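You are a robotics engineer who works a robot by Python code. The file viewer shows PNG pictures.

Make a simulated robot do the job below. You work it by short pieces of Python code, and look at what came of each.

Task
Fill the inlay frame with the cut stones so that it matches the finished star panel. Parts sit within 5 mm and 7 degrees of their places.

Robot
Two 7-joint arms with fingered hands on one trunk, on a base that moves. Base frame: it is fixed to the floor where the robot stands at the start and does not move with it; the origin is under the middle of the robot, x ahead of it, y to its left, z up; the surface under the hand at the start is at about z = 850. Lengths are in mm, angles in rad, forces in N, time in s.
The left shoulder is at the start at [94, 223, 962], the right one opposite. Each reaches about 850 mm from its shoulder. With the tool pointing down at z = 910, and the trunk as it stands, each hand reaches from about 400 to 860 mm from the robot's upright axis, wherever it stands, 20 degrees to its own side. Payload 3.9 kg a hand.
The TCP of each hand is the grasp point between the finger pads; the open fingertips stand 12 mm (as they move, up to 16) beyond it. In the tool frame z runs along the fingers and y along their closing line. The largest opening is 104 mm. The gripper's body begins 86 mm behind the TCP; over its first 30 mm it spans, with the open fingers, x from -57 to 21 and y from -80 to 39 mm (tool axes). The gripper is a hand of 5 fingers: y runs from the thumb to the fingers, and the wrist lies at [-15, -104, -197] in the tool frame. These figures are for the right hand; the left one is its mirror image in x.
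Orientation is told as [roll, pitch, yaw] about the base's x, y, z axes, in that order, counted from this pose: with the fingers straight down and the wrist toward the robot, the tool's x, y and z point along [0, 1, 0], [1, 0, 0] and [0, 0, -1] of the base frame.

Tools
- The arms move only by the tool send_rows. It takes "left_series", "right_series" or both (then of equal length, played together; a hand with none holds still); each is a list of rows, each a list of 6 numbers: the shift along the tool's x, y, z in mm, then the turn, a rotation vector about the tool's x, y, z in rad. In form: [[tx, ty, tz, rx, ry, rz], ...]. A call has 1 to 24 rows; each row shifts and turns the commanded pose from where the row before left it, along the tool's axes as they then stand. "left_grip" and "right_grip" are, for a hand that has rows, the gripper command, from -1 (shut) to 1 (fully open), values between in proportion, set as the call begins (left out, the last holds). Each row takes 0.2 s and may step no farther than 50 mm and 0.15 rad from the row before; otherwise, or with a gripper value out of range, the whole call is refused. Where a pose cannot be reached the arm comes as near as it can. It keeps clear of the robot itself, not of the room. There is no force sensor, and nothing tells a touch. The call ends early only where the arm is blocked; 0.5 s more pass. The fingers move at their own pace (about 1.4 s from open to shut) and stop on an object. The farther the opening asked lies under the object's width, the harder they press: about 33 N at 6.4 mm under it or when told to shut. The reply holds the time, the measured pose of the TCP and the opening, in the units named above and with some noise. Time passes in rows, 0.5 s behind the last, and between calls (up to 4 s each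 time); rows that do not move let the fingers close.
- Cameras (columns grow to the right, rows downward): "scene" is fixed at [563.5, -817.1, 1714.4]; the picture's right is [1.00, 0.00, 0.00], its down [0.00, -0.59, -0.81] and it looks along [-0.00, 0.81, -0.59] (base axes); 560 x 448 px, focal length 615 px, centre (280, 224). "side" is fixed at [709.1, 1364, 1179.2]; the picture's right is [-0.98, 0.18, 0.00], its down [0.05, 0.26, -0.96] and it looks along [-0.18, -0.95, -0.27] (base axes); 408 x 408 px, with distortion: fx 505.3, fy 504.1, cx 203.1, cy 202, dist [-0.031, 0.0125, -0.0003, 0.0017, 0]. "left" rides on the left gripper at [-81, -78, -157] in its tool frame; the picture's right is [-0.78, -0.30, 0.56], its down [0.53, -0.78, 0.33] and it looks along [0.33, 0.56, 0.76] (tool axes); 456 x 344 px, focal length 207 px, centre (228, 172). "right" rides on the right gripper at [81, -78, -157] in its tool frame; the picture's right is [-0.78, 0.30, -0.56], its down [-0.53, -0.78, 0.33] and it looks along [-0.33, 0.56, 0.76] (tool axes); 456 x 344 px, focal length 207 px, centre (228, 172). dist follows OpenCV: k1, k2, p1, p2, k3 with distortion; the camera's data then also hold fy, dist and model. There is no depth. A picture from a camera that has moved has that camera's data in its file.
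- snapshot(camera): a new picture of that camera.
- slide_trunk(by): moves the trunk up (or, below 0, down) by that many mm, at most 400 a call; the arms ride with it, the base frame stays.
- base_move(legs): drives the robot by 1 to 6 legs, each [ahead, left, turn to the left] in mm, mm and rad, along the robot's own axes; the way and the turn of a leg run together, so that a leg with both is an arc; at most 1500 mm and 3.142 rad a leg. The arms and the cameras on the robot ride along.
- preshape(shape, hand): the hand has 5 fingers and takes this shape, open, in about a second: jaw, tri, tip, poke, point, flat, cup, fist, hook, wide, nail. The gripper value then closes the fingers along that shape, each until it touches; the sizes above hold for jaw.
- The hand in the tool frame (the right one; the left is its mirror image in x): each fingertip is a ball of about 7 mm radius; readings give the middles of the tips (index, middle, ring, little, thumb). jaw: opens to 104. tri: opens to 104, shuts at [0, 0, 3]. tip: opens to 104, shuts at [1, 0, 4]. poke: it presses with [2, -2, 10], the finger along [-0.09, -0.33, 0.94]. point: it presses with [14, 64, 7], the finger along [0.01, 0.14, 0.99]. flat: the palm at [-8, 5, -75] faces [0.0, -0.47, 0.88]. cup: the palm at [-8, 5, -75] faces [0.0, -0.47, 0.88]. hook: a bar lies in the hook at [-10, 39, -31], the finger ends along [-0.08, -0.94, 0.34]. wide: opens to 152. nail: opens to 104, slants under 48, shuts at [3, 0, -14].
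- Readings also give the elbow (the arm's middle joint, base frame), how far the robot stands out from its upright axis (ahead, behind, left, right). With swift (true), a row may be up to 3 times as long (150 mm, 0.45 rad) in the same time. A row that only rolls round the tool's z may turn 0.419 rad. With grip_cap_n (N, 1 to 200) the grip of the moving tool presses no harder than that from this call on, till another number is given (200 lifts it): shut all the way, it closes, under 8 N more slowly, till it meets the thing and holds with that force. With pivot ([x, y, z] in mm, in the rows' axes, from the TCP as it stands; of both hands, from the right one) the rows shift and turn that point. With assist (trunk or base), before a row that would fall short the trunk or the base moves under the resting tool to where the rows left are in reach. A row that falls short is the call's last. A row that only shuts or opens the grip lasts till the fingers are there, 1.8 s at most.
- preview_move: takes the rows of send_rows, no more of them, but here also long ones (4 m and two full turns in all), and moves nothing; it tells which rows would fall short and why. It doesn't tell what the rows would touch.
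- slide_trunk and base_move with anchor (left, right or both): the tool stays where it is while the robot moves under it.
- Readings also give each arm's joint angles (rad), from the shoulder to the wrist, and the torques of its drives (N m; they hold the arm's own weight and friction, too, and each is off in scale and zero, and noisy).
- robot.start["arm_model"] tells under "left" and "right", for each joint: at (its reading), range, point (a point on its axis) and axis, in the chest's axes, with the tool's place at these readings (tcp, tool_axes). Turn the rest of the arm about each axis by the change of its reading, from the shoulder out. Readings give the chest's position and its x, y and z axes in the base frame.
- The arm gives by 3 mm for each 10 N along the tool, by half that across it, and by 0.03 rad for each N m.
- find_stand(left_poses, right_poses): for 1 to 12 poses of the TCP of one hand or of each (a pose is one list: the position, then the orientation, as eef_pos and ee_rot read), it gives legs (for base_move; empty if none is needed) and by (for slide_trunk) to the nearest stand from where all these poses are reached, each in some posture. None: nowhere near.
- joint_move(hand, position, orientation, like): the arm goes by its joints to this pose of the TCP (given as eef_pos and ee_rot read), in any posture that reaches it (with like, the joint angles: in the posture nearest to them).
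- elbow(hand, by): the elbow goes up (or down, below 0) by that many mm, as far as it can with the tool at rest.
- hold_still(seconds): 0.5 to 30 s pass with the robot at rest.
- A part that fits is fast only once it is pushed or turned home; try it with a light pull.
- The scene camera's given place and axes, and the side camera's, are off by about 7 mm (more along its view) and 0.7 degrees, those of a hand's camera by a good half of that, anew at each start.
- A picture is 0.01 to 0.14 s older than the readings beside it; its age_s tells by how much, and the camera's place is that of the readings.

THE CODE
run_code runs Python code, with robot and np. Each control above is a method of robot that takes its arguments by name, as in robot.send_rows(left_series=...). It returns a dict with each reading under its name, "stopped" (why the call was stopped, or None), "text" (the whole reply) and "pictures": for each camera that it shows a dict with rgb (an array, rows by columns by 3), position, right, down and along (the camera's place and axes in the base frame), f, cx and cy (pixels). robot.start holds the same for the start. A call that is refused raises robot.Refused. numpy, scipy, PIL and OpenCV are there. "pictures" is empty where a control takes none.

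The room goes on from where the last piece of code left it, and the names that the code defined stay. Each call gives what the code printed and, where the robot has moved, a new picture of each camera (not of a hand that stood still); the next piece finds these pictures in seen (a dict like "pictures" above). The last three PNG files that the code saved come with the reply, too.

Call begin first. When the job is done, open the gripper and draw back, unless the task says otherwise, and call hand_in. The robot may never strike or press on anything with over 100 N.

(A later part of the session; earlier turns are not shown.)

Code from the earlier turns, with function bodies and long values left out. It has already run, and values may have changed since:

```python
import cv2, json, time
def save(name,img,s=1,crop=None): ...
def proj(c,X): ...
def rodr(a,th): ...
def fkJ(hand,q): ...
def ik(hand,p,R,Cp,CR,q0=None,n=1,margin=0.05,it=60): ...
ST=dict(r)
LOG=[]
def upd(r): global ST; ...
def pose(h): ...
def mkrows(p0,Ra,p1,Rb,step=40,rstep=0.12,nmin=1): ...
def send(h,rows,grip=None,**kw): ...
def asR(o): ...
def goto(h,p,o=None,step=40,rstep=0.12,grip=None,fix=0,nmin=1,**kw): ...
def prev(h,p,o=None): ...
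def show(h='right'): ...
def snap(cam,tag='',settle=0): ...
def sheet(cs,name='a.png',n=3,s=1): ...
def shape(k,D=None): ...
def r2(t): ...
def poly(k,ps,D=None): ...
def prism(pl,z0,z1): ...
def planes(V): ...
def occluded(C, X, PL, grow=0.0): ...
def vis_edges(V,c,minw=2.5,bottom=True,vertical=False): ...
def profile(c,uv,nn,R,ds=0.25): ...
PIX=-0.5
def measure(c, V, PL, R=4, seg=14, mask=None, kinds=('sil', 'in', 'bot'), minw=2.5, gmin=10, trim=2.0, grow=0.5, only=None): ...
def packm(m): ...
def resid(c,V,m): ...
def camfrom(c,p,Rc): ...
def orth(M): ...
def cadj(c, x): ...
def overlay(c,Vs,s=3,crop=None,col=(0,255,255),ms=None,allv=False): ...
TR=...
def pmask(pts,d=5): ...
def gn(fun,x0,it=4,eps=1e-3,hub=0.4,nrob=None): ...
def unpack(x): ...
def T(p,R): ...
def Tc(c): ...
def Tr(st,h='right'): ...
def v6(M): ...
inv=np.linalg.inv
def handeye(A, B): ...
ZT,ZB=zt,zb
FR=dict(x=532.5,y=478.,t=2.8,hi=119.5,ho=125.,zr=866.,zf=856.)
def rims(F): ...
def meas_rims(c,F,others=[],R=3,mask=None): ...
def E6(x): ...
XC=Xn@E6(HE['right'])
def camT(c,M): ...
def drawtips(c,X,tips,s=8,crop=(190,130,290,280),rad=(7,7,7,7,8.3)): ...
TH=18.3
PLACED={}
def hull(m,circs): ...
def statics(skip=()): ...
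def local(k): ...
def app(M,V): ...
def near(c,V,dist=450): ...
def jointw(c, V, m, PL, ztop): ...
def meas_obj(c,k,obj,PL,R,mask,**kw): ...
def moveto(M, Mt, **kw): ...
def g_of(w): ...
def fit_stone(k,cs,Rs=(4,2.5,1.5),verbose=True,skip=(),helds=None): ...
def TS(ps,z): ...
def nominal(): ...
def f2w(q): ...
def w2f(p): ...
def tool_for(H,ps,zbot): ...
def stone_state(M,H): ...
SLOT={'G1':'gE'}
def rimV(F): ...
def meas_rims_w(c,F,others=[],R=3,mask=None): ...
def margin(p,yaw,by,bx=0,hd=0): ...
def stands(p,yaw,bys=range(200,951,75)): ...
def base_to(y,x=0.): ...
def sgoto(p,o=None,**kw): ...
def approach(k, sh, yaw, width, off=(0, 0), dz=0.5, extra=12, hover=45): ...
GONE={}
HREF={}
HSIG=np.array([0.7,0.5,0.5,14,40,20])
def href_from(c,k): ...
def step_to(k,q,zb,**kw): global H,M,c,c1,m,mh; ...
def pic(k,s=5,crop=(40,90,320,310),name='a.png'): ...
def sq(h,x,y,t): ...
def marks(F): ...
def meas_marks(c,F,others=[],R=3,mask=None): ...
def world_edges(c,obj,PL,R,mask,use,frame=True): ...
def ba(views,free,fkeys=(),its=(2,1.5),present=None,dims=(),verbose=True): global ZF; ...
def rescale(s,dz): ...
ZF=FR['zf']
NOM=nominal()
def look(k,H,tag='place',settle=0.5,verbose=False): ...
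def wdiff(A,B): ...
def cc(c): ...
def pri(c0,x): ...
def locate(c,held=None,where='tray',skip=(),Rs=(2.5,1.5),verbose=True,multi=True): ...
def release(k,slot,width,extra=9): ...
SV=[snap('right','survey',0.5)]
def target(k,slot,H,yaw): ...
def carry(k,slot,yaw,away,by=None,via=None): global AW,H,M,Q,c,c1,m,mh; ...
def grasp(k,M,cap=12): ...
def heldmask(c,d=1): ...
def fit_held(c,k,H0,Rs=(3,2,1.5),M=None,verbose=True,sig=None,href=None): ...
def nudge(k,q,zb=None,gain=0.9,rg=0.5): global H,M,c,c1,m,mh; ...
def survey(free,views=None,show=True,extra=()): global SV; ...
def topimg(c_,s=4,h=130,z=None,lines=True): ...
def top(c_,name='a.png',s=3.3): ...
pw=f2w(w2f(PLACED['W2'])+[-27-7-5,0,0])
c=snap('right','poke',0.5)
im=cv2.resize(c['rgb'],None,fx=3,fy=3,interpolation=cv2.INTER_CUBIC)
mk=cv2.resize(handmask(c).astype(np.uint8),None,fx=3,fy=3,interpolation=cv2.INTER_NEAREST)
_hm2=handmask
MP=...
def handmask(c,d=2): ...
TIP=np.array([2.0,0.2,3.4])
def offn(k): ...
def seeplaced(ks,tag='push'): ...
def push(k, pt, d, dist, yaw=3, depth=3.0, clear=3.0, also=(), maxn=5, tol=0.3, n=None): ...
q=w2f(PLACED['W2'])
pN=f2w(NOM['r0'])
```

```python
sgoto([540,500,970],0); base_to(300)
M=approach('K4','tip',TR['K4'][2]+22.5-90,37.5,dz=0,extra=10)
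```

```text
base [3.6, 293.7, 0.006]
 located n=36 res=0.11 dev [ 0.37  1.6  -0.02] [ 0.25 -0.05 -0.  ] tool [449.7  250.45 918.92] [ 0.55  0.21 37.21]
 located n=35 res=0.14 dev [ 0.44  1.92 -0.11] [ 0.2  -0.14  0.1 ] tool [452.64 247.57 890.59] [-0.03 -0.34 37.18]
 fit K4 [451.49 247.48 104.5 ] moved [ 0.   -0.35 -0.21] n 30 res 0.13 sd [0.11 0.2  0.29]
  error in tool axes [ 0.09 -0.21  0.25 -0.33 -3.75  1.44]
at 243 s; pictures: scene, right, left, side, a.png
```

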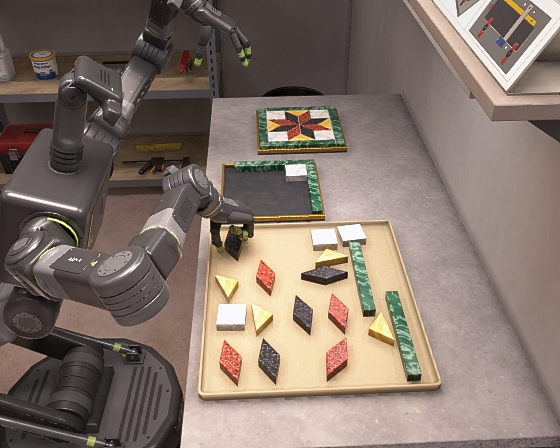

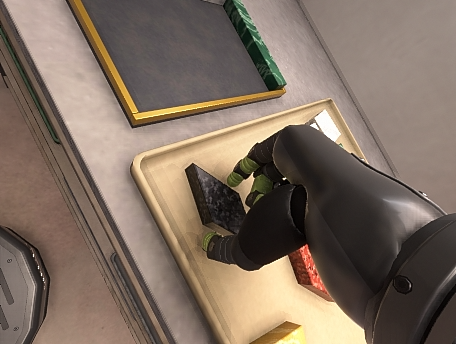

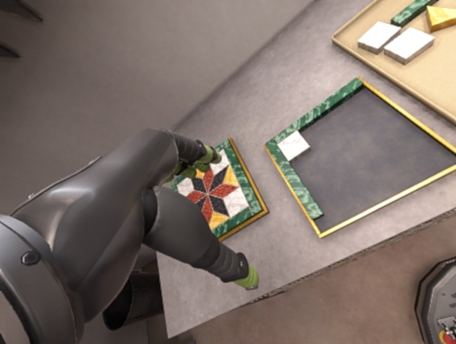

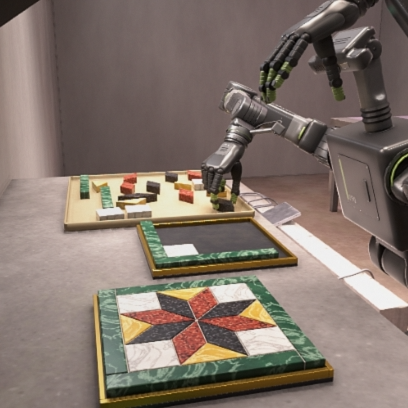

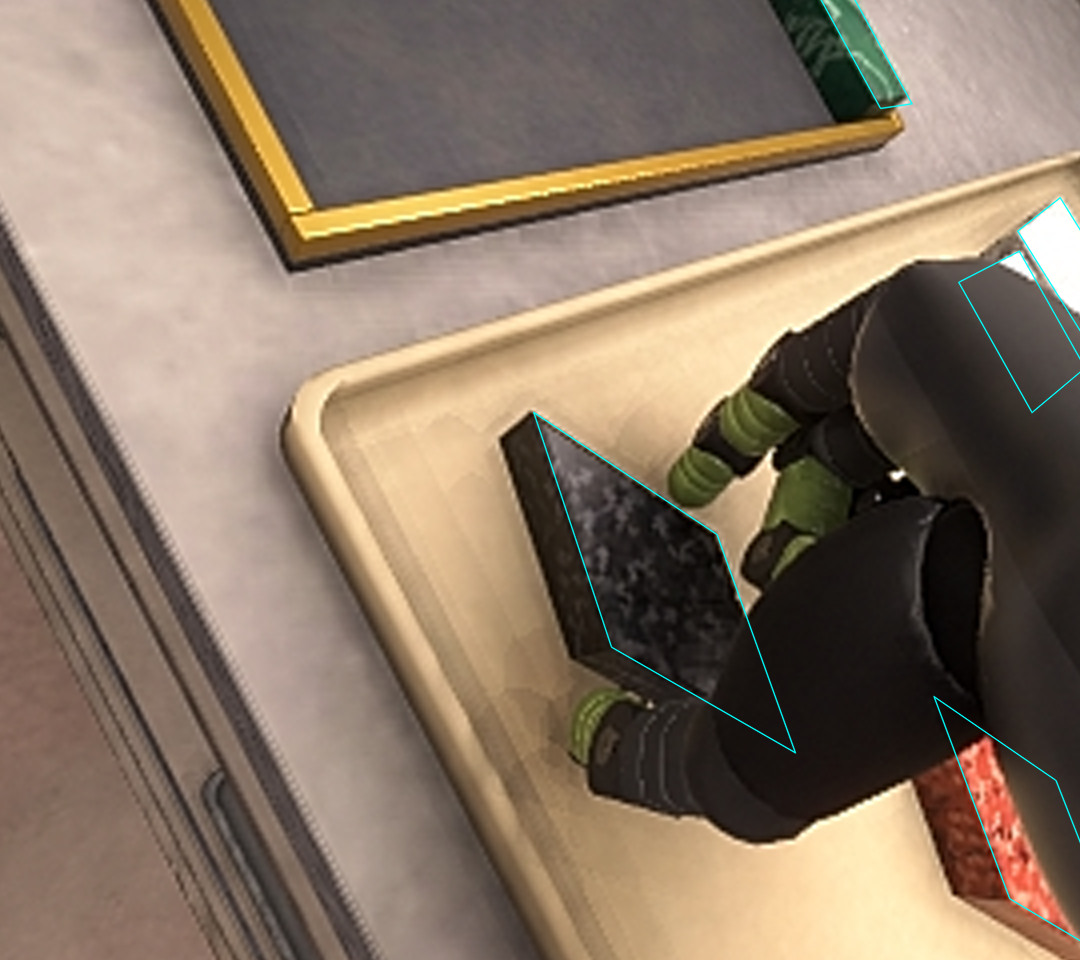

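```python
def grasp(k,M,cap=12):
    send('right',[[0]*6],grip=-1,grip_cap_n=cap); upd(robot.hold_still(seconds=0.5))
    c=snap('right','closed'); c['loc']=M@XC
    H0=inv(M)@TS(TR[k],ZT); HREF[k]=H0; H,m=fit_held(c,k,H0,sig=[3,3,0.05,1,1,80],Rs=(3.5,2,1.5)); HREF[k]=H
    send('right',[[0,0,-4,0,0,0]]*6); c=snap('right','lift',0.5); print(ST['right_opening'],ST['right_fingertips'])
    H,m=fit_held(c,k,H); c['H']=H
    save('b.png',overlay(camT(c,XC),[app(H,local(k[0]))],5,crop=(160,140,300,280),ms=[m],allv=True))
    GONE[k]=TR.pop(k); return H
H=grasp('K4',M,10)
for i in range(3):
    c=snap('right','creep',4); H,mh=fit_held(c,'K4',H); print(ST['right_opening'])
save('a.png',overlay(camT(c,XC),[app(H,local('K'))],5,crop=(160,140,300,280),ms=[mh],allv=True))
```

```text
held n=21 res=0.10 change since closing [ 0.58 -0.82  0.    0.07  0.08 -7.52] top centre [ 0.49 -0.61 -0.25] tilt [0.02 0.22]
32.2 [[2.0, 23.7, 4.0], [-8.8, -2.2, -59.2], [-25.1, -5.4, -64.5], [-36.8, -5.0, -71.1], [-0.6, -24.6, 2.9]]
 held n=20 res=0.09 change since closing [-0.2  -0.01  0.01  5.05 25.2  -9.54] top centre [ 0.19 -0.61 -0.25] tilt [0.32 1.66]
 held n=20 res=0.07 change since closing [ 0.04 -0.04  0.08  3.36 37.64 -0.87] top centre [ 0.39 -0.64 -0.19] tilt [0.22 2.38]
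32.3
 held n=20 res=0.07 change since closing [ 0.05 -0.04  0.08  3.25 36.87 -0.71] top centre [ 0.4  -0.63 -0.19] tilt [0.21 2.33]
32.3
 held n=20 res=0.10 change since closing [-0.69 -0.12  0.03  1.41 33.01  6.24] top centre [-0.32 -0.72 -0.24] tilt [0.1  2.11]
32.0
at 259 s; pictures: scene, right, side, b.png, a.png
```

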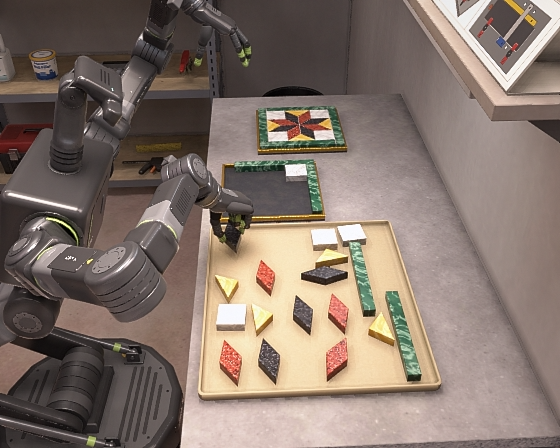

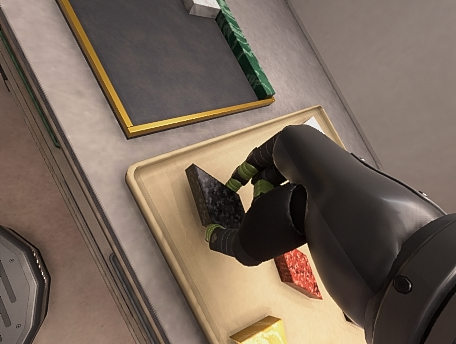

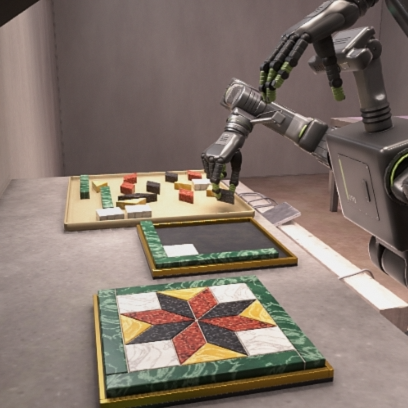

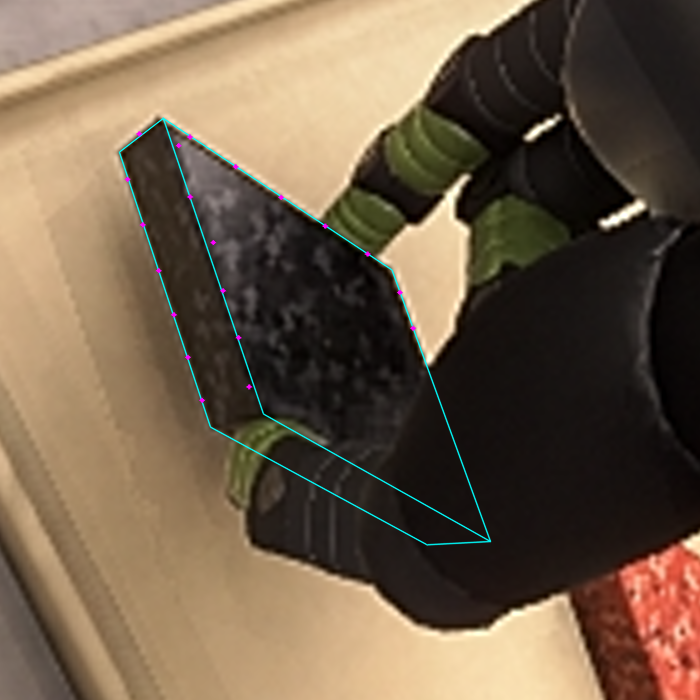

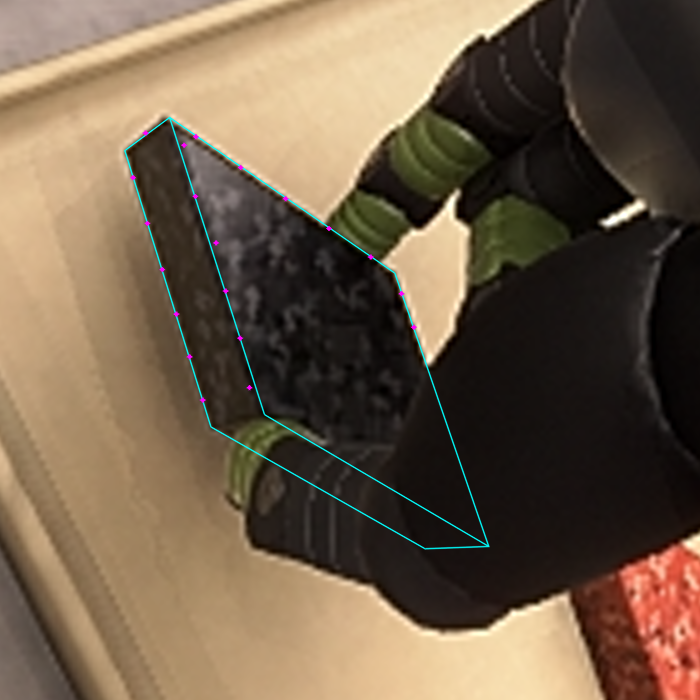

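```python
carry('K4','r0',-42,[-2.5,-2.5],by=620,via=([540,230,950],0))
```

```text
target [48.47 20.84 22.5 ] tool yaw -42.4
 base [-2.3, 624.4, 0.007]
 held n=20 res=0.10 change since closing [-0.94 -0.2   0.03  3.44 32.12  0.05] top centre [-0.57 -0.8  -0.24] tilt [0.22 2.06]
 located n=92 res=0.14 dev [ 0.24 -0.39 -0.12] [-0.18  0.07  0.21] tool [576.07 497.04 903.99] [ -2.27  -0.09 -42.33]
  stone in frame [44.66 17.69 22.9 ] bottom 29.5 tilt [0.24 0.07] | in tool [-0.57 -0.8  -0.24] [0.22 2.06] open 31.3
  stone in frame [46.57 19.13 21.83] bottom 22.9 tilt [0.55 1.05] | in tool [-0.11 -0.89 -0.17] [-0.16  0.5 ] open 31.3
at 269 s; pictures: scene, right, left, side, a.png
```

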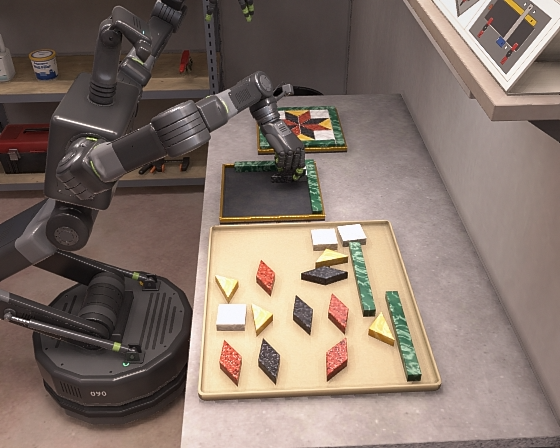

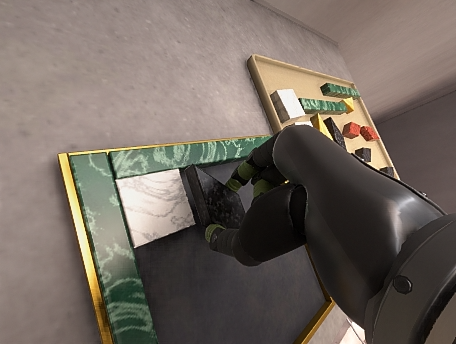

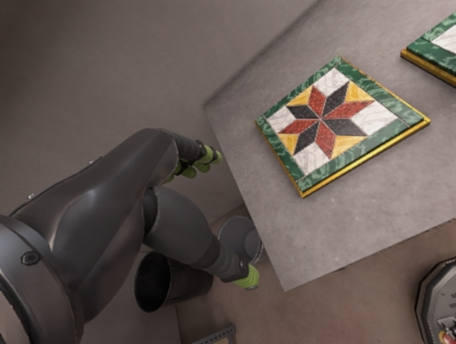

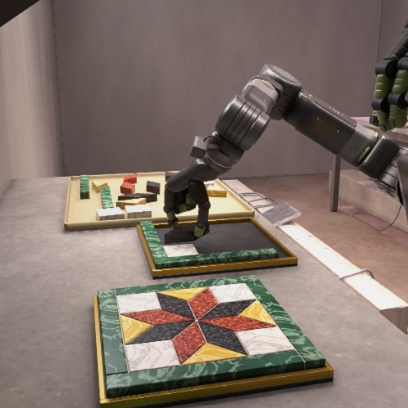

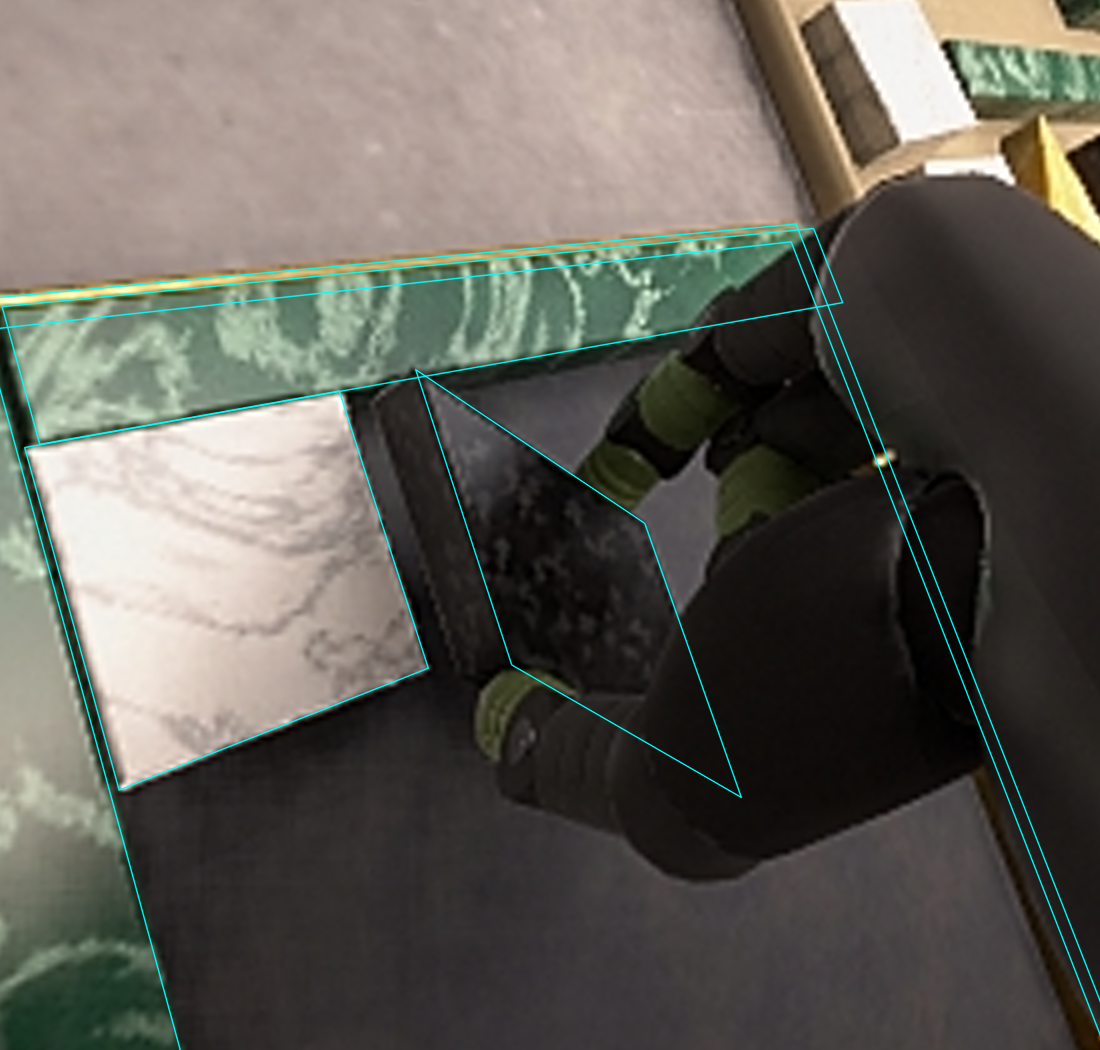

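```python
def trim(k,q,zb=None,n=3,tol=0.45,rtol=0.6):
    for i in range(n):
        q0,z0,tl=stone_state(M,H); e=q0-q; e[2]=(e[2]+180)%360-180
        if np.hypot(e[0],e[1])<tol and abs(e[2])<rtol and (zb is None or abs(z0-zb)<1.2): break
        nudge(k,q,zb,rg=0.7)
step_to('K4',Q+AW,2.5,step=3)
nudge('K4',Q,2.0); trim('K4',Q)
pic('K4',5,(110,90,330,300),'b.png')
q_rel=stone_state(M,H)[0]
cr=release('K4','r0',37.5)
survey(['K4'],[([575,430,940],0)]); print('released at',q_rel-NOM['r0'])
```

```text
stone in frame [46.62 18.86 23.42] bottom 3.0 tilt [-0.35 -1.04] | in tool [-0.36 -0.79 -0.27] [0.21 1.85] open 31.3
  stone in frame [48.14 20.03 22.23] bottom 2.5 tilt [-0.32 -0.31] | in tool [-0.41 -0.81 -0.22] [0.1  1.78] open 31.3
  stone in frame [49.16 21.95 22.77] bottom 1.8 tilt [2.73 3.92] | in tool [ 0.94 -0.81 -0.17] [-0.49 -3.33] open 31.2
  stone in frame [48.66 22.13 22.92] bottom 2.7 tilt [2.14 2.58] | in tool [ 2.06 -0.69 -0.16] [-0.55 -4.98] open 31.2
  stone in frame [47.75 20.03 23.7 ] bottom 2.9 tilt [ 0.22 -0.5 ] | in tool [ 1.27 -0.6  -0.24] [-0.16 -3.81] open 31.2
ba n=248 res=0.14 {} {} view dev rms [0.73 0.   0.43 0.26 0.07 0.39]
   K4 r0 off nominal [0.68 1.95 0.83] sd [0.25 0.2  0.28] moved [ 0.03  1.46 -0.38]
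released at [0.58 0.49 1.2 ]
at 283 s; pictures: scene, right, side, b.png, a.png
```

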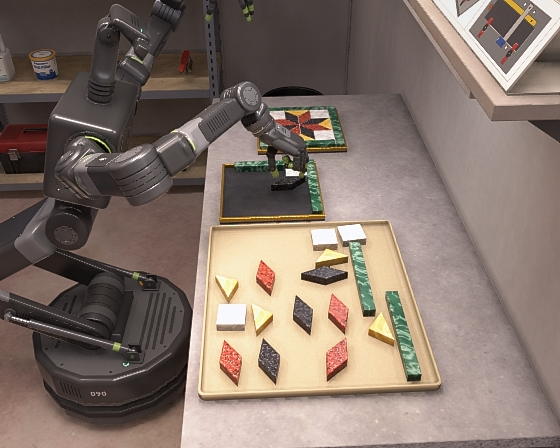

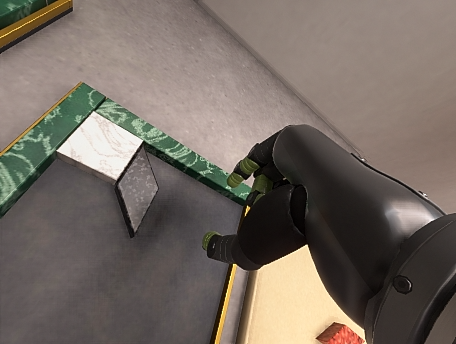

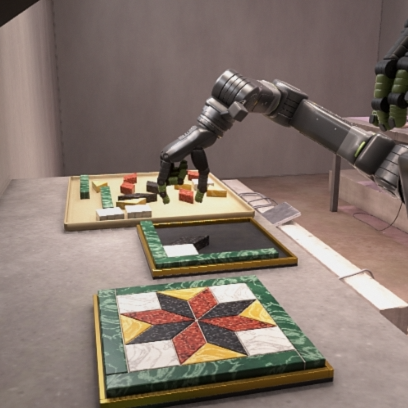

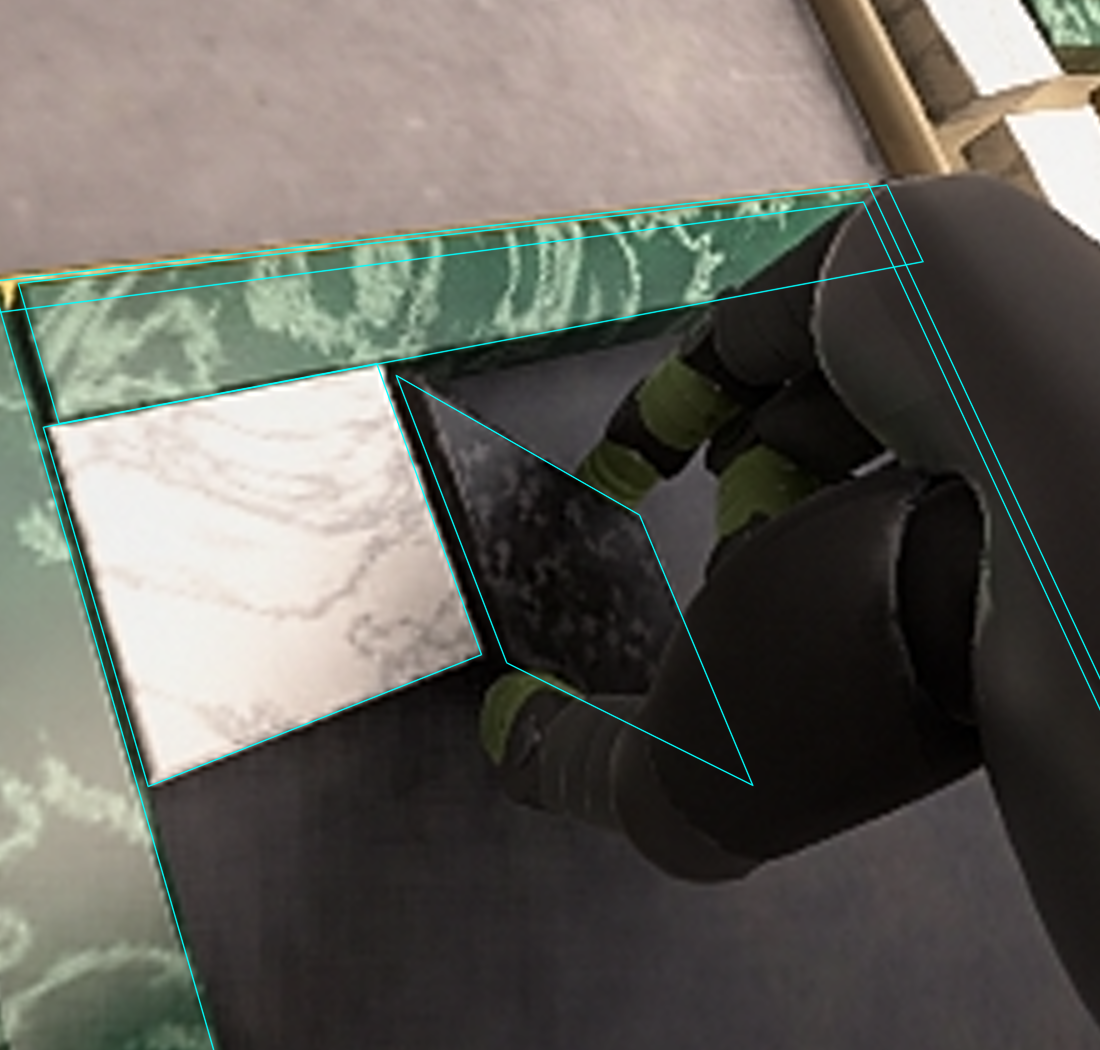

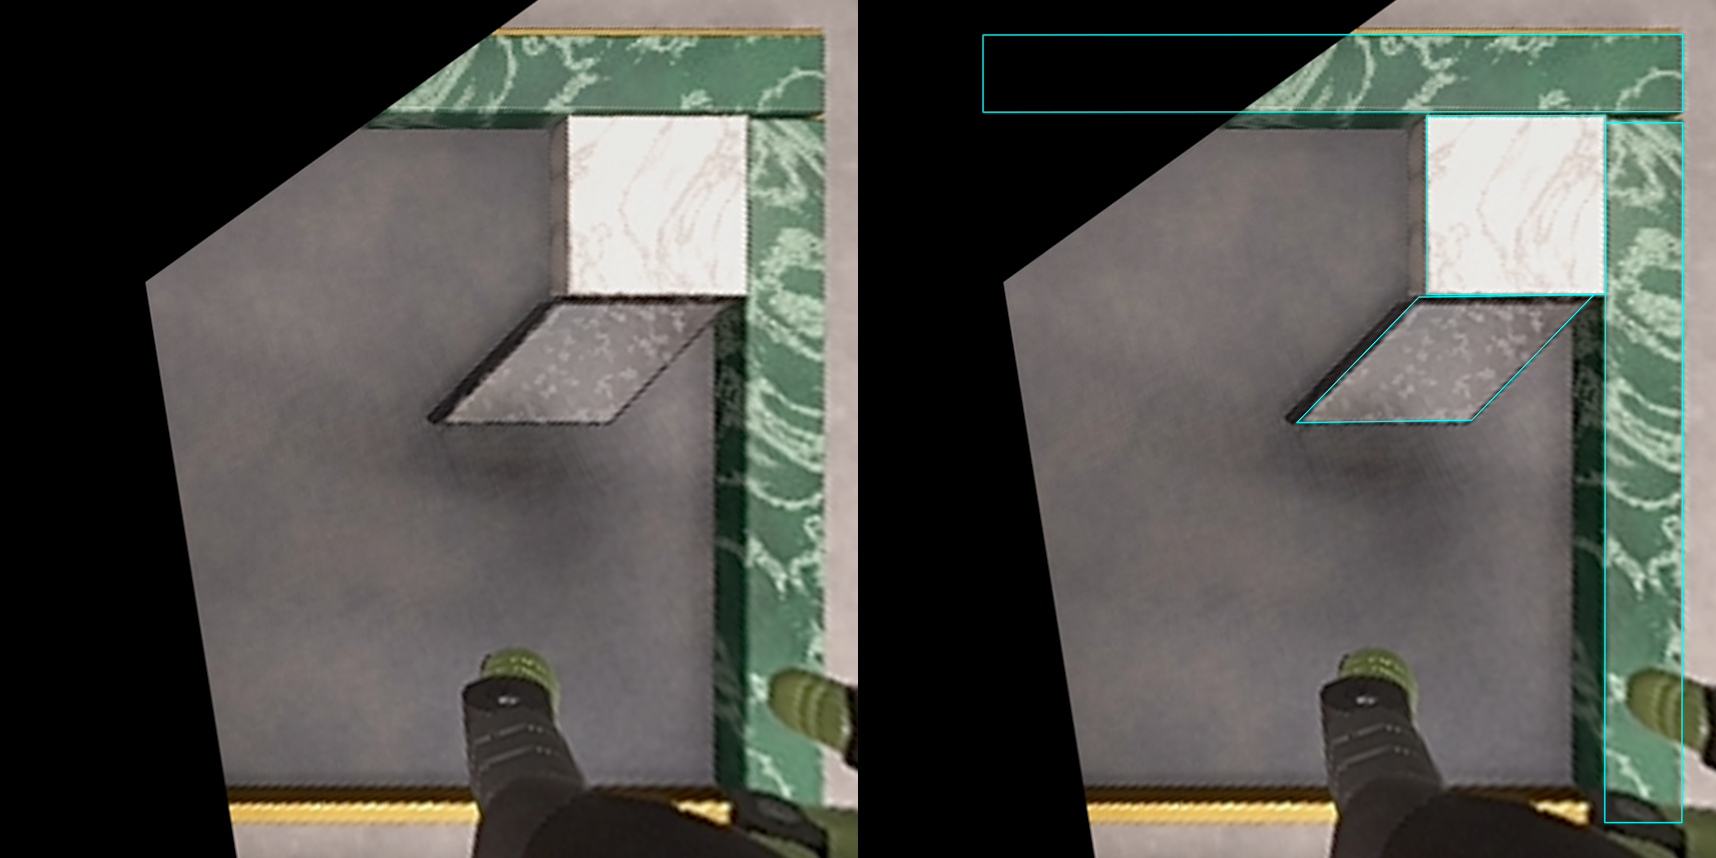

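```python
from scipy.ndimage import gaussian_filter, binary_erosion
GS=0.7
def tgrid(k):
    pl=shape(k); lo=pl.min(0)-6; hi=pl.max(0)+6
    X,Y=np.meshgrid(np.arange(lo[0],hi[0],GS),np.arange(lo[1],hi[1],GS)); G=np.stack([X,Y],-1)
    dist=np.full(X.shape,99.)
    for i in range(len(pl)):
        e=pl[(i+1)%len(pl)]-pl[i]; n=np.array([-e[1],e[0]])/np.linalg.norm(e); dist=np.minimum(dist,(G-pl[i])@n)
    ts=(G-pl[0])@np.linalg.inv(np.array([pl[1]-pl[0],pl[2]-pl[0]]))
    return dict(G=G,dist=dist,ts=ts,B=np.linalg.inv(np.array([pl[1]-pl[0],pl[2]-pl[0]])),p0=pl[0])
TG={k:tgrid(k) for k in 'RKWYG'}
def gray(c):
    if 'lg' not in c:
        f=c['rgb'].astype(np.float32); c['lg']=np.log(f.mean(2)+25); c['lb']=np.log(f[...,2]+25)
    return c
def rect(c,V,k,PL,mask,shift=(0,0)):
    g=TG[k]; ts=g['ts']+np.array(shift)@g['B']; X=V[0]+ts[...,:1]*(V[1]-V[0])+ts[...,1:]*(V[2]-V[0]); uv=proj(c,X); gray(c)
    u=(uv+PIX).astype(np.float32); im=cv2.remap(c['lb' if k=='Y' else 'lg'],u[...,0],u[...,1],cv2.INTER_CUBIC)
    Hh,Ww=c['lg'].shape; ok=(uv[...,0]>2)&(uv[...,0]<Ww-2)&(uv[...,1]>2)&(uv[...,1]<Hh-2)
    if mask is not None:
        ui=np.clip(uv,0,[Ww-1,Hh-1]).astype(int); ok&=~mask[ui[...,1],ui[...,0]]
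    if PL:
        o=occluded(c['position'],(X[::3,::3]+[0,0,0.8]).reshape(-1,3),PL,0.3).reshape(X[::3,::3].shape[:2])
        o=cv2.dilate(np.kron(o,np.ones((3,3))).astype(np.uint8)[:ok.shape[0],:ok.shape[1]],np.ones((5,5),np.uint8)); ok&=o==0
    J=np.stack([np.gradient(uv,axis=1),np.gradient(uv,axis=0)],-1)/GS   # px per mm
    res=np.abs(np.linalg.det(J))/np.maximum(np.linalg.norm(J,axis=(-1,-2)),1e-6)*1.41
    return im,ok,res,uv,J
def mblur(a,m,s): return cv2.GaussianBlur((a*m).astype(np.float32),(0,0),s)/np.maximum(cv2.GaussianBlur(m.astype(np.float32),(0,0),s),1e-3)
def feat(im,m,k):
    h=mblur(im,m,0.6/GS)-mblur(im,m,(2.5 if k in'RK' else 3.5)/GS); sd=np.sqrt(mblur(h*h,m,7/GS)); return h/np.maximum(sd,0.012)*m,sd
TPL={}
def add_template(k,c,V,PL,mask):
    im,ok,res,uv,J=rect(c,V,k[0],PL,mask); m=ok&(TG[k[0]]['dist']>np.maximum(2.0,1.0+1.2/np.maximum(res,0.1)))&(res>0.45)
    if m.sum()<300: return
    f,sd=feat(im,m,k[0]); w=m*np.minimum(res,1.3)**4*np.clip(sd/0.03,0,1)**2*cv2.GaussianBlur(m.astype(np.float32),(0,0),2)**2
    t=TPL.setdefault(k,dict(s=np.zeros_like(f),w=np.zeros_like(f),n=0)); t['s']+=f*w; t['w']+=w; t['n']+=1
    t['f']=(t['s']/np.maximum(t['w'],1e-6)).astype(np.float32); t['m']=t['w']>0.01
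ALL0=dict(TR); ALL0.update(GONE); ALL0['G1']=np.array([571.59,197.3,92.03]); ALL0['G3']=np.array([775.06,209.11,92.3]); ALL0['W2']=np.array([520.72,251.05,7.6]); ALL0['K4']=np.array([451.49,247.6,104.6])
keep=TR; t0=time.time()
cur=dict(ALL0); used=0
for x_ in LOG:
    if x_['cam']!='right': continue
    if x_['tag']=='closed':
        kk=min(cur,key=lambda k:np.linalg.norm(cur[k][:2]-x_['st']['right_eef_pos'][:2])); del cur[kk]; continue
    if x_['tag'] not in('cal','hover','pre') and not x_['tag'].startswith('shape tip 0.3'): continue
    if x_['st']['right_eef_pos'][1]>330: continue
    TR=cur; c1,M_,m_=locate(x_,verbose=False); obj=statics(); mk=handmask(x_); PLs={n:planes(V) for n,V in obj.items() if n in TR}
    for k in TR:
        if near(c1,obj[k],420): add_template(k,c1,obj[k],[p for n,p in PLs.items() if n!=k and np.linalg.norm(TR[n][:2]-TR[k][:2])<170],mk)
    used+=1
TR=keep; print(used,time.time()-t0,{k:t['n'] for k,t in TPL.items()})
def tim(k): 
    t=TPL[k]; return np.dstack([np.clip(128+t['f']*55,0,255)*t['m']]*3).astype(np.uint8)[::-1]
sheet([tim(k) for k in sorted(TPL) if k[0]!='G'],'a.png',4,2.2); sheet([tim(k) for k in sorted(TPL) if k[0]=='G'],'b.png',1,3)
```

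```text
26 27.996052265167236 {'R1': 20, 'R2': 16, 'R3': 7, 'R4': 6, 'K1': 15, 'K2': 17, 'K3': 9, 'W1': 8, 'W3': 17, 'Y1': 7, 'Y2': 12, 'Y3': 21, 'Y4': 11, 'G2': 22, 'G4': 7, 'W4': 15, 'G1': 3, 'K4': 3}
at 283 s; pictures: a.png, b.png
```

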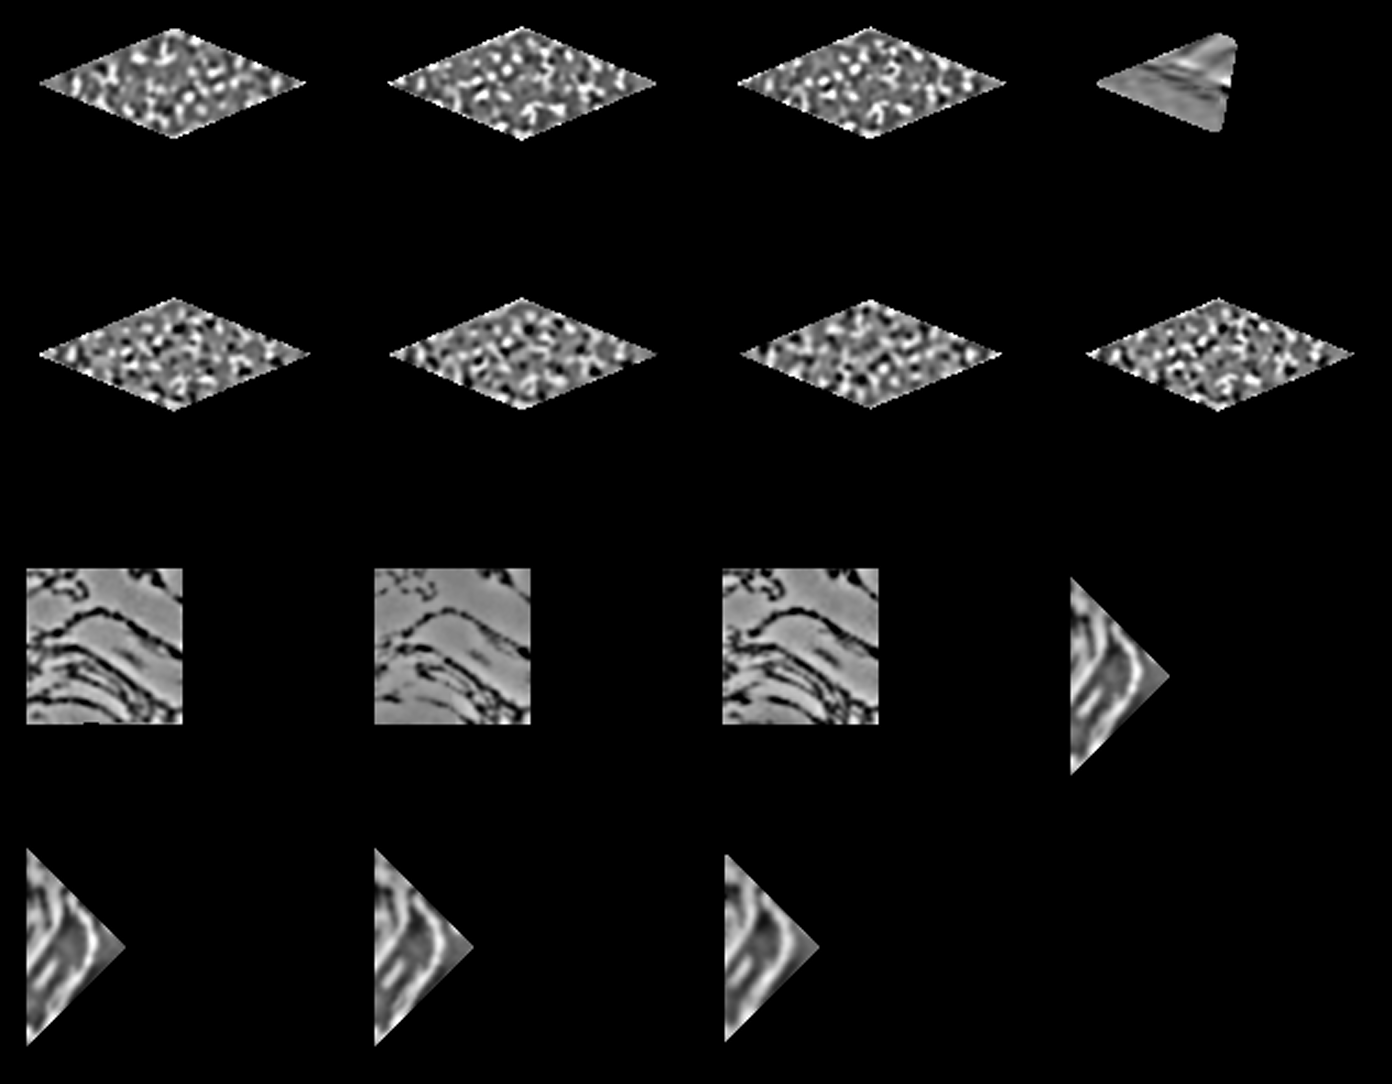

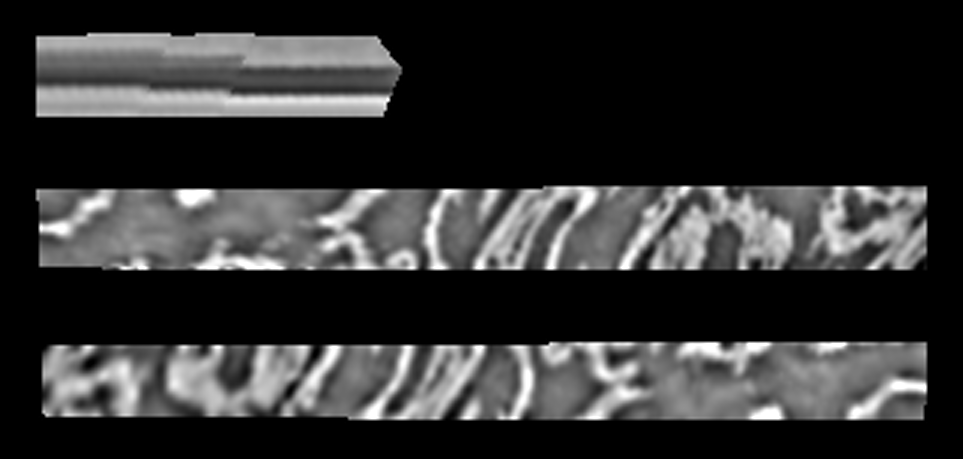

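```python
def flip_ncc(k,ref,rot):
    g=TG[k[0]]; P_=g['G']@r2(rot).T; lo=g['G'][0,0]; u=((P_-lo)/GS).astype(np.float32)
    f=cv2.remap(TPL[k]['f'],u[...,0],u[...,1],cv2.INTER_LINEAR); m=(cv2.remap(TPL[k]['m'].astype(np.float32),u[...,0],u[...,1],cv2.INTER_LINEAR)>0.9)&TPL[ref]['m']
    return np.corrcoef(f[m],TPL[ref]['f'][m])[0,1]
REF=dict(K='K2',R='R1',W='W1',Y='Y2',G='G2'); SYM=dict(K=(0,180),R=(0,180),G=(0,180),W=(0,90,180,270),Y=(0,))
for k in list(TR):
    sc=[flip_ncc(k,REF[k[0]],r_) for r_ in SYM[k[0]]]; b=SYM[k[0]][int(np.argmax(sc))]; print(k,np.round(sc,2),b); TR[k]=TR[k]+[0,0,b]
TPL={}; cur=dict(ALL0); cur.update(TR); keep=TR; keepP=PLACED; PLACED={}
for x_ in LOG:
    if x_['cam']!='right': continue
    if x_['tag']=='closed':
        kk=min(cur,key=lambda k:np.linalg.norm(cur[k][:2]-x_['st']['right_eef_pos'][:2])); del cur[kk]; continue
    if x_['tag'] not in('cal','hover','pre') or x_['st']['right_eef_pos'][1]>330: continue
    TR=cur; c1,M_,m_=locate(x_,verbose=False); obj=statics(); mk=handmask(x_); PLs={n:planes(V) for n,V in obj.items()}
    for k in TR:
        if k in keep and near(c1,obj[k],380): add_template(k[0],c1,obj[k],[p for n,p in PLs.items() if n!=k and np.linalg.norm(TR[n][:2]-TR[k][:2])<170],mk)
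TR=keep; PLACED=keepP
def texmeas(c,V,k,PL,mask,R=2.5,patch=15,minncc=0.45,info=None):
    # returns measurements (i=0,j=1,t,uv,normal,weight,'tex',s): point = V0+t(V1-V0)+s(V2-V0)
    g=TG[k]; t=TPL[k]; im,ok,res,uv,J=rect(c,V,k,PL,mask); ok=ok&(res>0.4)
    m=ok&(g['dist']>2.2)
    if m.sum()<350: return []
    f,sd=feat(im,m,k); n=int(np.ceil(R/GS)); tm=t['m'].astype(np.float32); tf=t['f']*tm; mf=m.astype(np.float32)
    pad=lambda a:np.pad(a.astype(np.float32),n); mt=lambda a,b:cv2.matchTemplate(pad(a),b.astype(np.float32),cv2.TM_CCORR)
    S=mt(f,tf)/np.sqrt(np.maximum(mt(f*f,tm)*mt(mf,tf*tf),1e-6)); iy,ix=np.unravel_index(np.argmax(S),S.shape)
    if info is not None: info.append(S.max())
    if S.max()<0.3: return []
    sh=np.array([ix-n,iy-n])*GS
    im,ok,res,uv,J=rect(c,V,k,PL,mask,sh); m=ok&(res>0.4)&(g['dist']>2.2); f,sd=feat(im,m,k); m=m&t['m']
    me=cv2.erode(m.astype(np.uint8),np.ones((3,3),np.uint8))>0
    # blur the template to the picture's resolution
    sb=np.sqrt(max(0,(0.45/max(np.median(res[m]) if m.any() else 1,0.3))**2-0.45**2))/GS
    tb=mblur(t['f'],t['m'],sb) if sb>0.3 else t['f']
    gx=(np.gradient(tb,axis=1)+np.gradient(f,axis=1))/2/GS; gy=(np.gradient(tb,axis=0)+np.gradient(f,axis=0))/2/GS
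    out=[]; ps=int(patch/GS); Hh,Ww=m.shape
    ys=np.array_split(np.where(me.any(1))[0],max(1,round(me.any(1).sum()/ps))); xs=np.array_split(np.where(me.any(0))[0],max(1,round(me.any(0).sum()/ps)))
    for yy in ys:
        for xx in xs:
            if len(yy)==0 or len(xx)==0: continue
            sl=(slice(yy[0],yy[-1]+1),slice(xx[0],xx[-1]+1)); mm=me[sl]
            if mm.sum()<110: continue
            a=f[sl][mm]; b=tb[sl][mm]; a=a-a.mean(); b=b-b.mean()
            if b.std()<0.35 or a.std()<0.2: continue
            Gm=np.c_[gx[sl][mm],gy[sl][mm]]; e=b*(a.std()/b.std())-a; A=Gm.T@Gm
            d=np.linalg.solve(A+np.eye(2)*2,Gm.T@e); ee=e-Gm@d; ncc=1-ee.var()/(2*a.var())
            if ncc<minncc or np.linalg.norm(d)>1.6: continue
            pc=g['G'][sl][mm].mean(0); ts=(pc-g['p0'])@g['B']; ts2=(pc+sh+d-g['p0'])@g['B']
            u=proj(c,V[0]+ts2[0]*(V[1]-V[0])+ts2[1]*(V[2]-V[0])); Jm=J[sl][mm].mean(0); Ji=np.linalg.inv(Jm)
            lam,vec=np.linalg.eigh(Ji.T@A@Ji/max(ee.var(),0.05)/14)
            for q in range(2):
                w=0.25/np.sqrt(1/max(lam[q],1e-6)+0.12**2)
                if w>0.25: out.append((0,1,ts[0],u,vec[:,q],w,'tex',ts[1]))
    return out
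def packm(m):
    return dict(i=np.array([x[0] for x in m],int),j=np.array([x[1] for x in m],int),t=np.array([x[2] for x in m]),u=np.array([x[3] for x in m]).reshape(-1,2),n=np.array([x[4] for x in m]).reshape(-1,2),w=np.array([x[5] for x in m]),kind=[x[6] for x in m],s=np.array([x[7] if len(x)>7 else 0. for x in m]))
def resid(c,V,m):
    if len(m['t'])==0: return np.zeros(0)
    X=V[m['i']]+m['t'][:,None]*(V[m['j']]-V[m['i']])+m['s'][:,None]*(V[np.minimum(m['i']+2,len(V)-1)]-V[m['i']]); return ((proj(c,X)-m['u'])*m['n']).sum(1)*m['w']
x_=SV[-1]; ct=camT(x_,x_['loc'])
for k in PLACED:
    sc=[]
    for r_ in SYM[k[0]]:
        inf=[]; texmeas(ct,prism(poly(k[0],PLACED[k]+[0,0,r_]),ZF,ZF+TH),k[0],[],handmask(x_),R=3,info=inf); sc.append(inf[0])
    b=SYM[k[0]][int(np.argmax(sc))]; PLACED[k]=PLACED[k]+[0,0,b]
    V=statics()[k]; m_=packm(texmeas(ct,V,k[0],[],handmask(x_),R=3)); print(k,np.round(sc,2),b,len(m_['t']),m_['w'].round(1),(resid(ct,V,m_)/m_['w']).round(1))
sheet([tim(k) for k in 'KRWY'],'a.png',4,2.5)
```

```text
R1 [ 1.   -0.02] 0
R2 [ 0.76 -0.01] 0
R3 [-0.02  0.75] 180
R4 [0.82 0.02] 0
K1 [0.03 0.86] 180
K2 [1.   0.03] 0
K3 [0.87 0.06] 0
W1 [ 1.   -0.01 -0.01 -0.01] 0
W3 [ 0.85 -0.    0.   -0.02] 0
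W4 [ 0.85 -0.03  0.01  0.01] 0
Y1 [0.98] 0
Y2 [1.] 0
Y3 [0.95] 0
Y4 [0.85] 0
G2 [ 1.   -0.05] 0
G4 [-0.07  0.78] 180
G1 [0.94 0.12] 0 24 [1.1 1.3 1.2 1.7 1.8 1.9 1.8 1.9 1.8 2.  1.6 2.  1.5 1.9 1.6 2.  1.8 1.9 1.7 1.8 1.7 1.9 1.5 2. ] [-1.  -0.  -1.1  0.3 -1.3  0.5 -0.3 -1.5 -0.2  1.5 -0.4  1.5 -0.8  1.3 -0.7  1.3 -0.8  1.3 -1.1  1.1 -1.2  0.8 -1.4  0.6]
G3 [0.12 0.92] 180 16 [1.6 1.7 1.3 1.6 1.5 1.5 1.1 1.6 1.5 1.6 1.4 1.8 1.2 1.7 0.4 1. ] [-0.2 -0.2 -0.   0.  -0.1 -0.1 -0.2  0.  -0.3 -0.2 -0.4 -0.3 -0.4 -0.5  0.3 -0.7]
W2 [0.93 0.08 0.22 0.1 ] 0 18 [1.4 1.8 1.1 1.8 1.6 1.8 1.3 1.8 1.  1.8 1.2 1.9 1.4 1.7 1.5 1.8 1.5 1.7] [ 0.   0.  -0.2  0.1 -0.3  0.1  0.1  0.1 -0.3  0.1  0.1  0.2 -0.3  0.3 -0.1  0.2 -0.3  0.2]
K4 [0.87 0.14] 0 20 [1.  1.1 1.4 1.6 1.9 1.9 1.5 1.6 1.1 1.3 0.8 0.9 1.2 1.3 1.7 1.7 1.4 1.7 0.9 1.3] [ 0.4  1.6  1.5 -0.1  0.7 -1.4  0.5 -1.8  1.4 -1.3  0.9 -1.1  1.3  0.8  0.9 -1.4  0.8 -1.4  1.5 -0.7]
at 283 s; pictures: a.png
```

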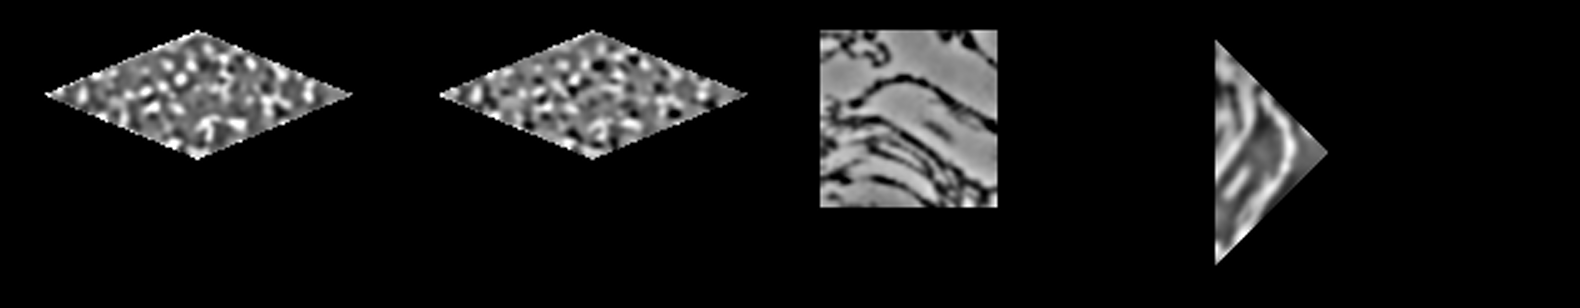

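```python
def meas_obj(c,k,obj,PL,R,mask,**kw):
    ctr=obj[k].mean(0); others=[p for n,p in PL.items() if n!=k]
    ms=measure(c,obj[k],others,R=R,mask=mask,grow=0.0,**kw)
    ot=[p for n,p in PL.items() if n!=k and not n.startswith('rim')]
    tx=texmeas(c,obj[k],k[0],[PL['held']] if 'held' in PL else [],mask,R=R+0.5) if np.linalg.norm(ctr-c['position'])<400 else []
    out=[]
    for m in ms:
        jw=jointw(c,obj[k],m,ot,0)
        if tx: jw=0 if jw<1 else (0.7 if k in TR else 0.4)
        if jw>0: out.append(m[:5]+(m[5]*jw,m[6]))
    return out+[m[:5]+(m[5]*0.7,)+m[6:] for m in tx]
def fit_held(c,k,H0,Rs=(3,2,1.5),M=None,verbose=True,sig=None,href=None):
    sig=HSIG if sig is None else np.array(sig); Hr=HREF[k] if href is None else href
    ct=camT(c,XC); mask=heldmask(c); Vl=local(k[0]); PL=[]
    piv=T([0,0,3.5],np.eye(3)); mk=lambda x:piv@E6(x)@inv(piv)@Hr
    x=v6(inv(piv)@H0@inv(Hr)@piv); ew=0.6 if c['tag'] in('closed','lift','creep') else 0.25
    for R in Rs:
        V=app(mk(x),Vl); tx=texmeas(ct,V,k[0],[],mask,R=R+0.5,patch=13)
        ed=measure(ct,V,PL,R=min(R,2),mask=mask,seg=10,kinds=('sil','in','bot','vert'),trim=1.5,gmin=5)
        m=packm(tx+[e[:5]+(e[5]*(ew if tx else 1),e[6]) for e in ed]); nr=len(m['t'])
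        x,r,C=gn(lambda x:np.r_[resid(ct,app(mk(x),Vl),m),x/sig*0.35],x,it=3,nrob=nr,hub=0.3*R)
    H=mk(x)
    if verbose or not tx: print(' held n=%d tex=%d res=%.2f change since closing'%(nr,len(tx),np.median(np.abs(r[:nr]))),x,'top centre',H[:3,3],'tilt',np.degrees([H[1,2],-H[0,2]]))
    return H,m
i0=max(i for i,x_ in enumerate(LOG) if x_['tag']=='closed'); Hh=HREF['K4']
for x_ in LOG[i0:]:
    if x_['tag'] in('closed','lift','creep','place'): Hh,_=fit_held(x_,'K4',Hh)
t0=time.time()
for x_ in SV: locate(x_,None,'frame',skip=('K4','G1'))
print(time.time()-t0)
ba(SV,list(PLACED),its=(3,2,1.5)); top(SV[-1]); print(time.time()-t0)
```

```text
held n=37 tex=16 res=0.14 change since closing [-0.2   0.26 -0.27  9.62 12.16 -9.89] top centre [ 0.24 -0.31 -0.53] tilt [0.58 0.91]
 held n=36 tex=16 res=0.11 change since closing [ -0.15   0.36  -0.23  11.94  19.16 -11.87] top centre [ 0.26 -0.2  -0.5 ] tilt [0.72 1.31]
 held n=36 tex=16 res=0.13 change since closing [ 0.12  0.31 -0.17  9.12 23.08  2.55] top centre [ 0.53 -0.26 -0.44] tilt [0.54 1.54]
 held n=36 tex=16 res=0.13 change since closing [ 0.12  0.31 -0.16  9.81 23.11  2.81] top centre [ 0.52 -0.26 -0.43] tilt [0.58 1.54]
 held n=36 tex=16 res=0.10 change since closing [-0.56  0.07 -0.24  3.67 23.33 10.65] top centre [-0.15 -0.52 -0.51] tilt [0.23 1.56]
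 held n=37 tex=16 res=0.06 change since closing [-0.66  0.1  -0.21  3.16  6.33  4.56] top centre [-0.19 -0.49 -0.46] tilt [0.2  0.58]
 held n=37 tex=16 res=0.08 change since closing [-0.68  0.11 -0.23  1.93  5.54  3.67] top centre [-0.2  -0.49 -0.49] tilt [0.13 0.54]
 held n=35 tex=16 res=0.06 change since closing [-0.66  0.12 -0.23  1.85  5.8   3.97] top centre [-0.19 -0.48 -0.49] tilt [0.13 0.55]
 held n=35 tex=16 res=0.05 change since closing [-0.66  0.1  -0.21  2.9   8.34  4.19] top centre [-0.2  -0.49 -0.47] tilt [0.19 0.7 ]
 held n=35 tex=16 res=0.07 change since closing [ -1.     0.15  -0.3    3.7   -0.7  -11.85] top centre [-0.52 -0.45 -0.55] tilt [0.24 0.18]
 held n=36 tex=16 res=0.06 change since closing [ -1.04   0.17  -0.32   2.7   -2.85 -14.01] top centre [-0.54 -0.44 -0.57] tilt [0.18 0.05]
 held n=35 tex=16 res=0.06 change since closing [ -1.02   0.19  -0.24   3.19  -3.   -11.74] top centre [-0.53 -0.41 -0.49] tilt [0.21 0.05]
 located n=96 res=0.17 dev [0.31 0.5  0.34] [-0.1   0.32 -0.14] tool [576.49 498.66 918.56] [  3.99   0.62 -42.74]
 located n=125 res=0.12 dev [ 0.17  0.69 -0.67] [ 0.03 -0.32  0.38] tool [576.65 429.74 938.78] [-0.01 -0.33 -0.26]
3.484391689300537
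ba n=334 res=0.09 {} {} view dev rms [0.   0.31 0.52 0.68 1.08 1.27]
   G1 gE off nominal [ 1.41  0.84 -0.02] sd [0.26 0.14 0.09] moved [0.27 1.39 0.06]
   G3 gN off nominal [ 1.02  1.19 -0.12] sd [0.29 0.14 0.1 ] moved [-0.21  0.12 -0.17]
   W2 sNE off nominal [ 2.78  1.27 -0.06] sd [0.28 0.13 0.2 ] moved [ 0.15 -0.06 -0.18]
   K4 r0 off nominal [-0.19  0.36  0.18] sd [0.26 0.13 0.24] moved [-0.79 -1.63 -0.65]
5.456877708435059
at 283 s; pictures: a.png
```

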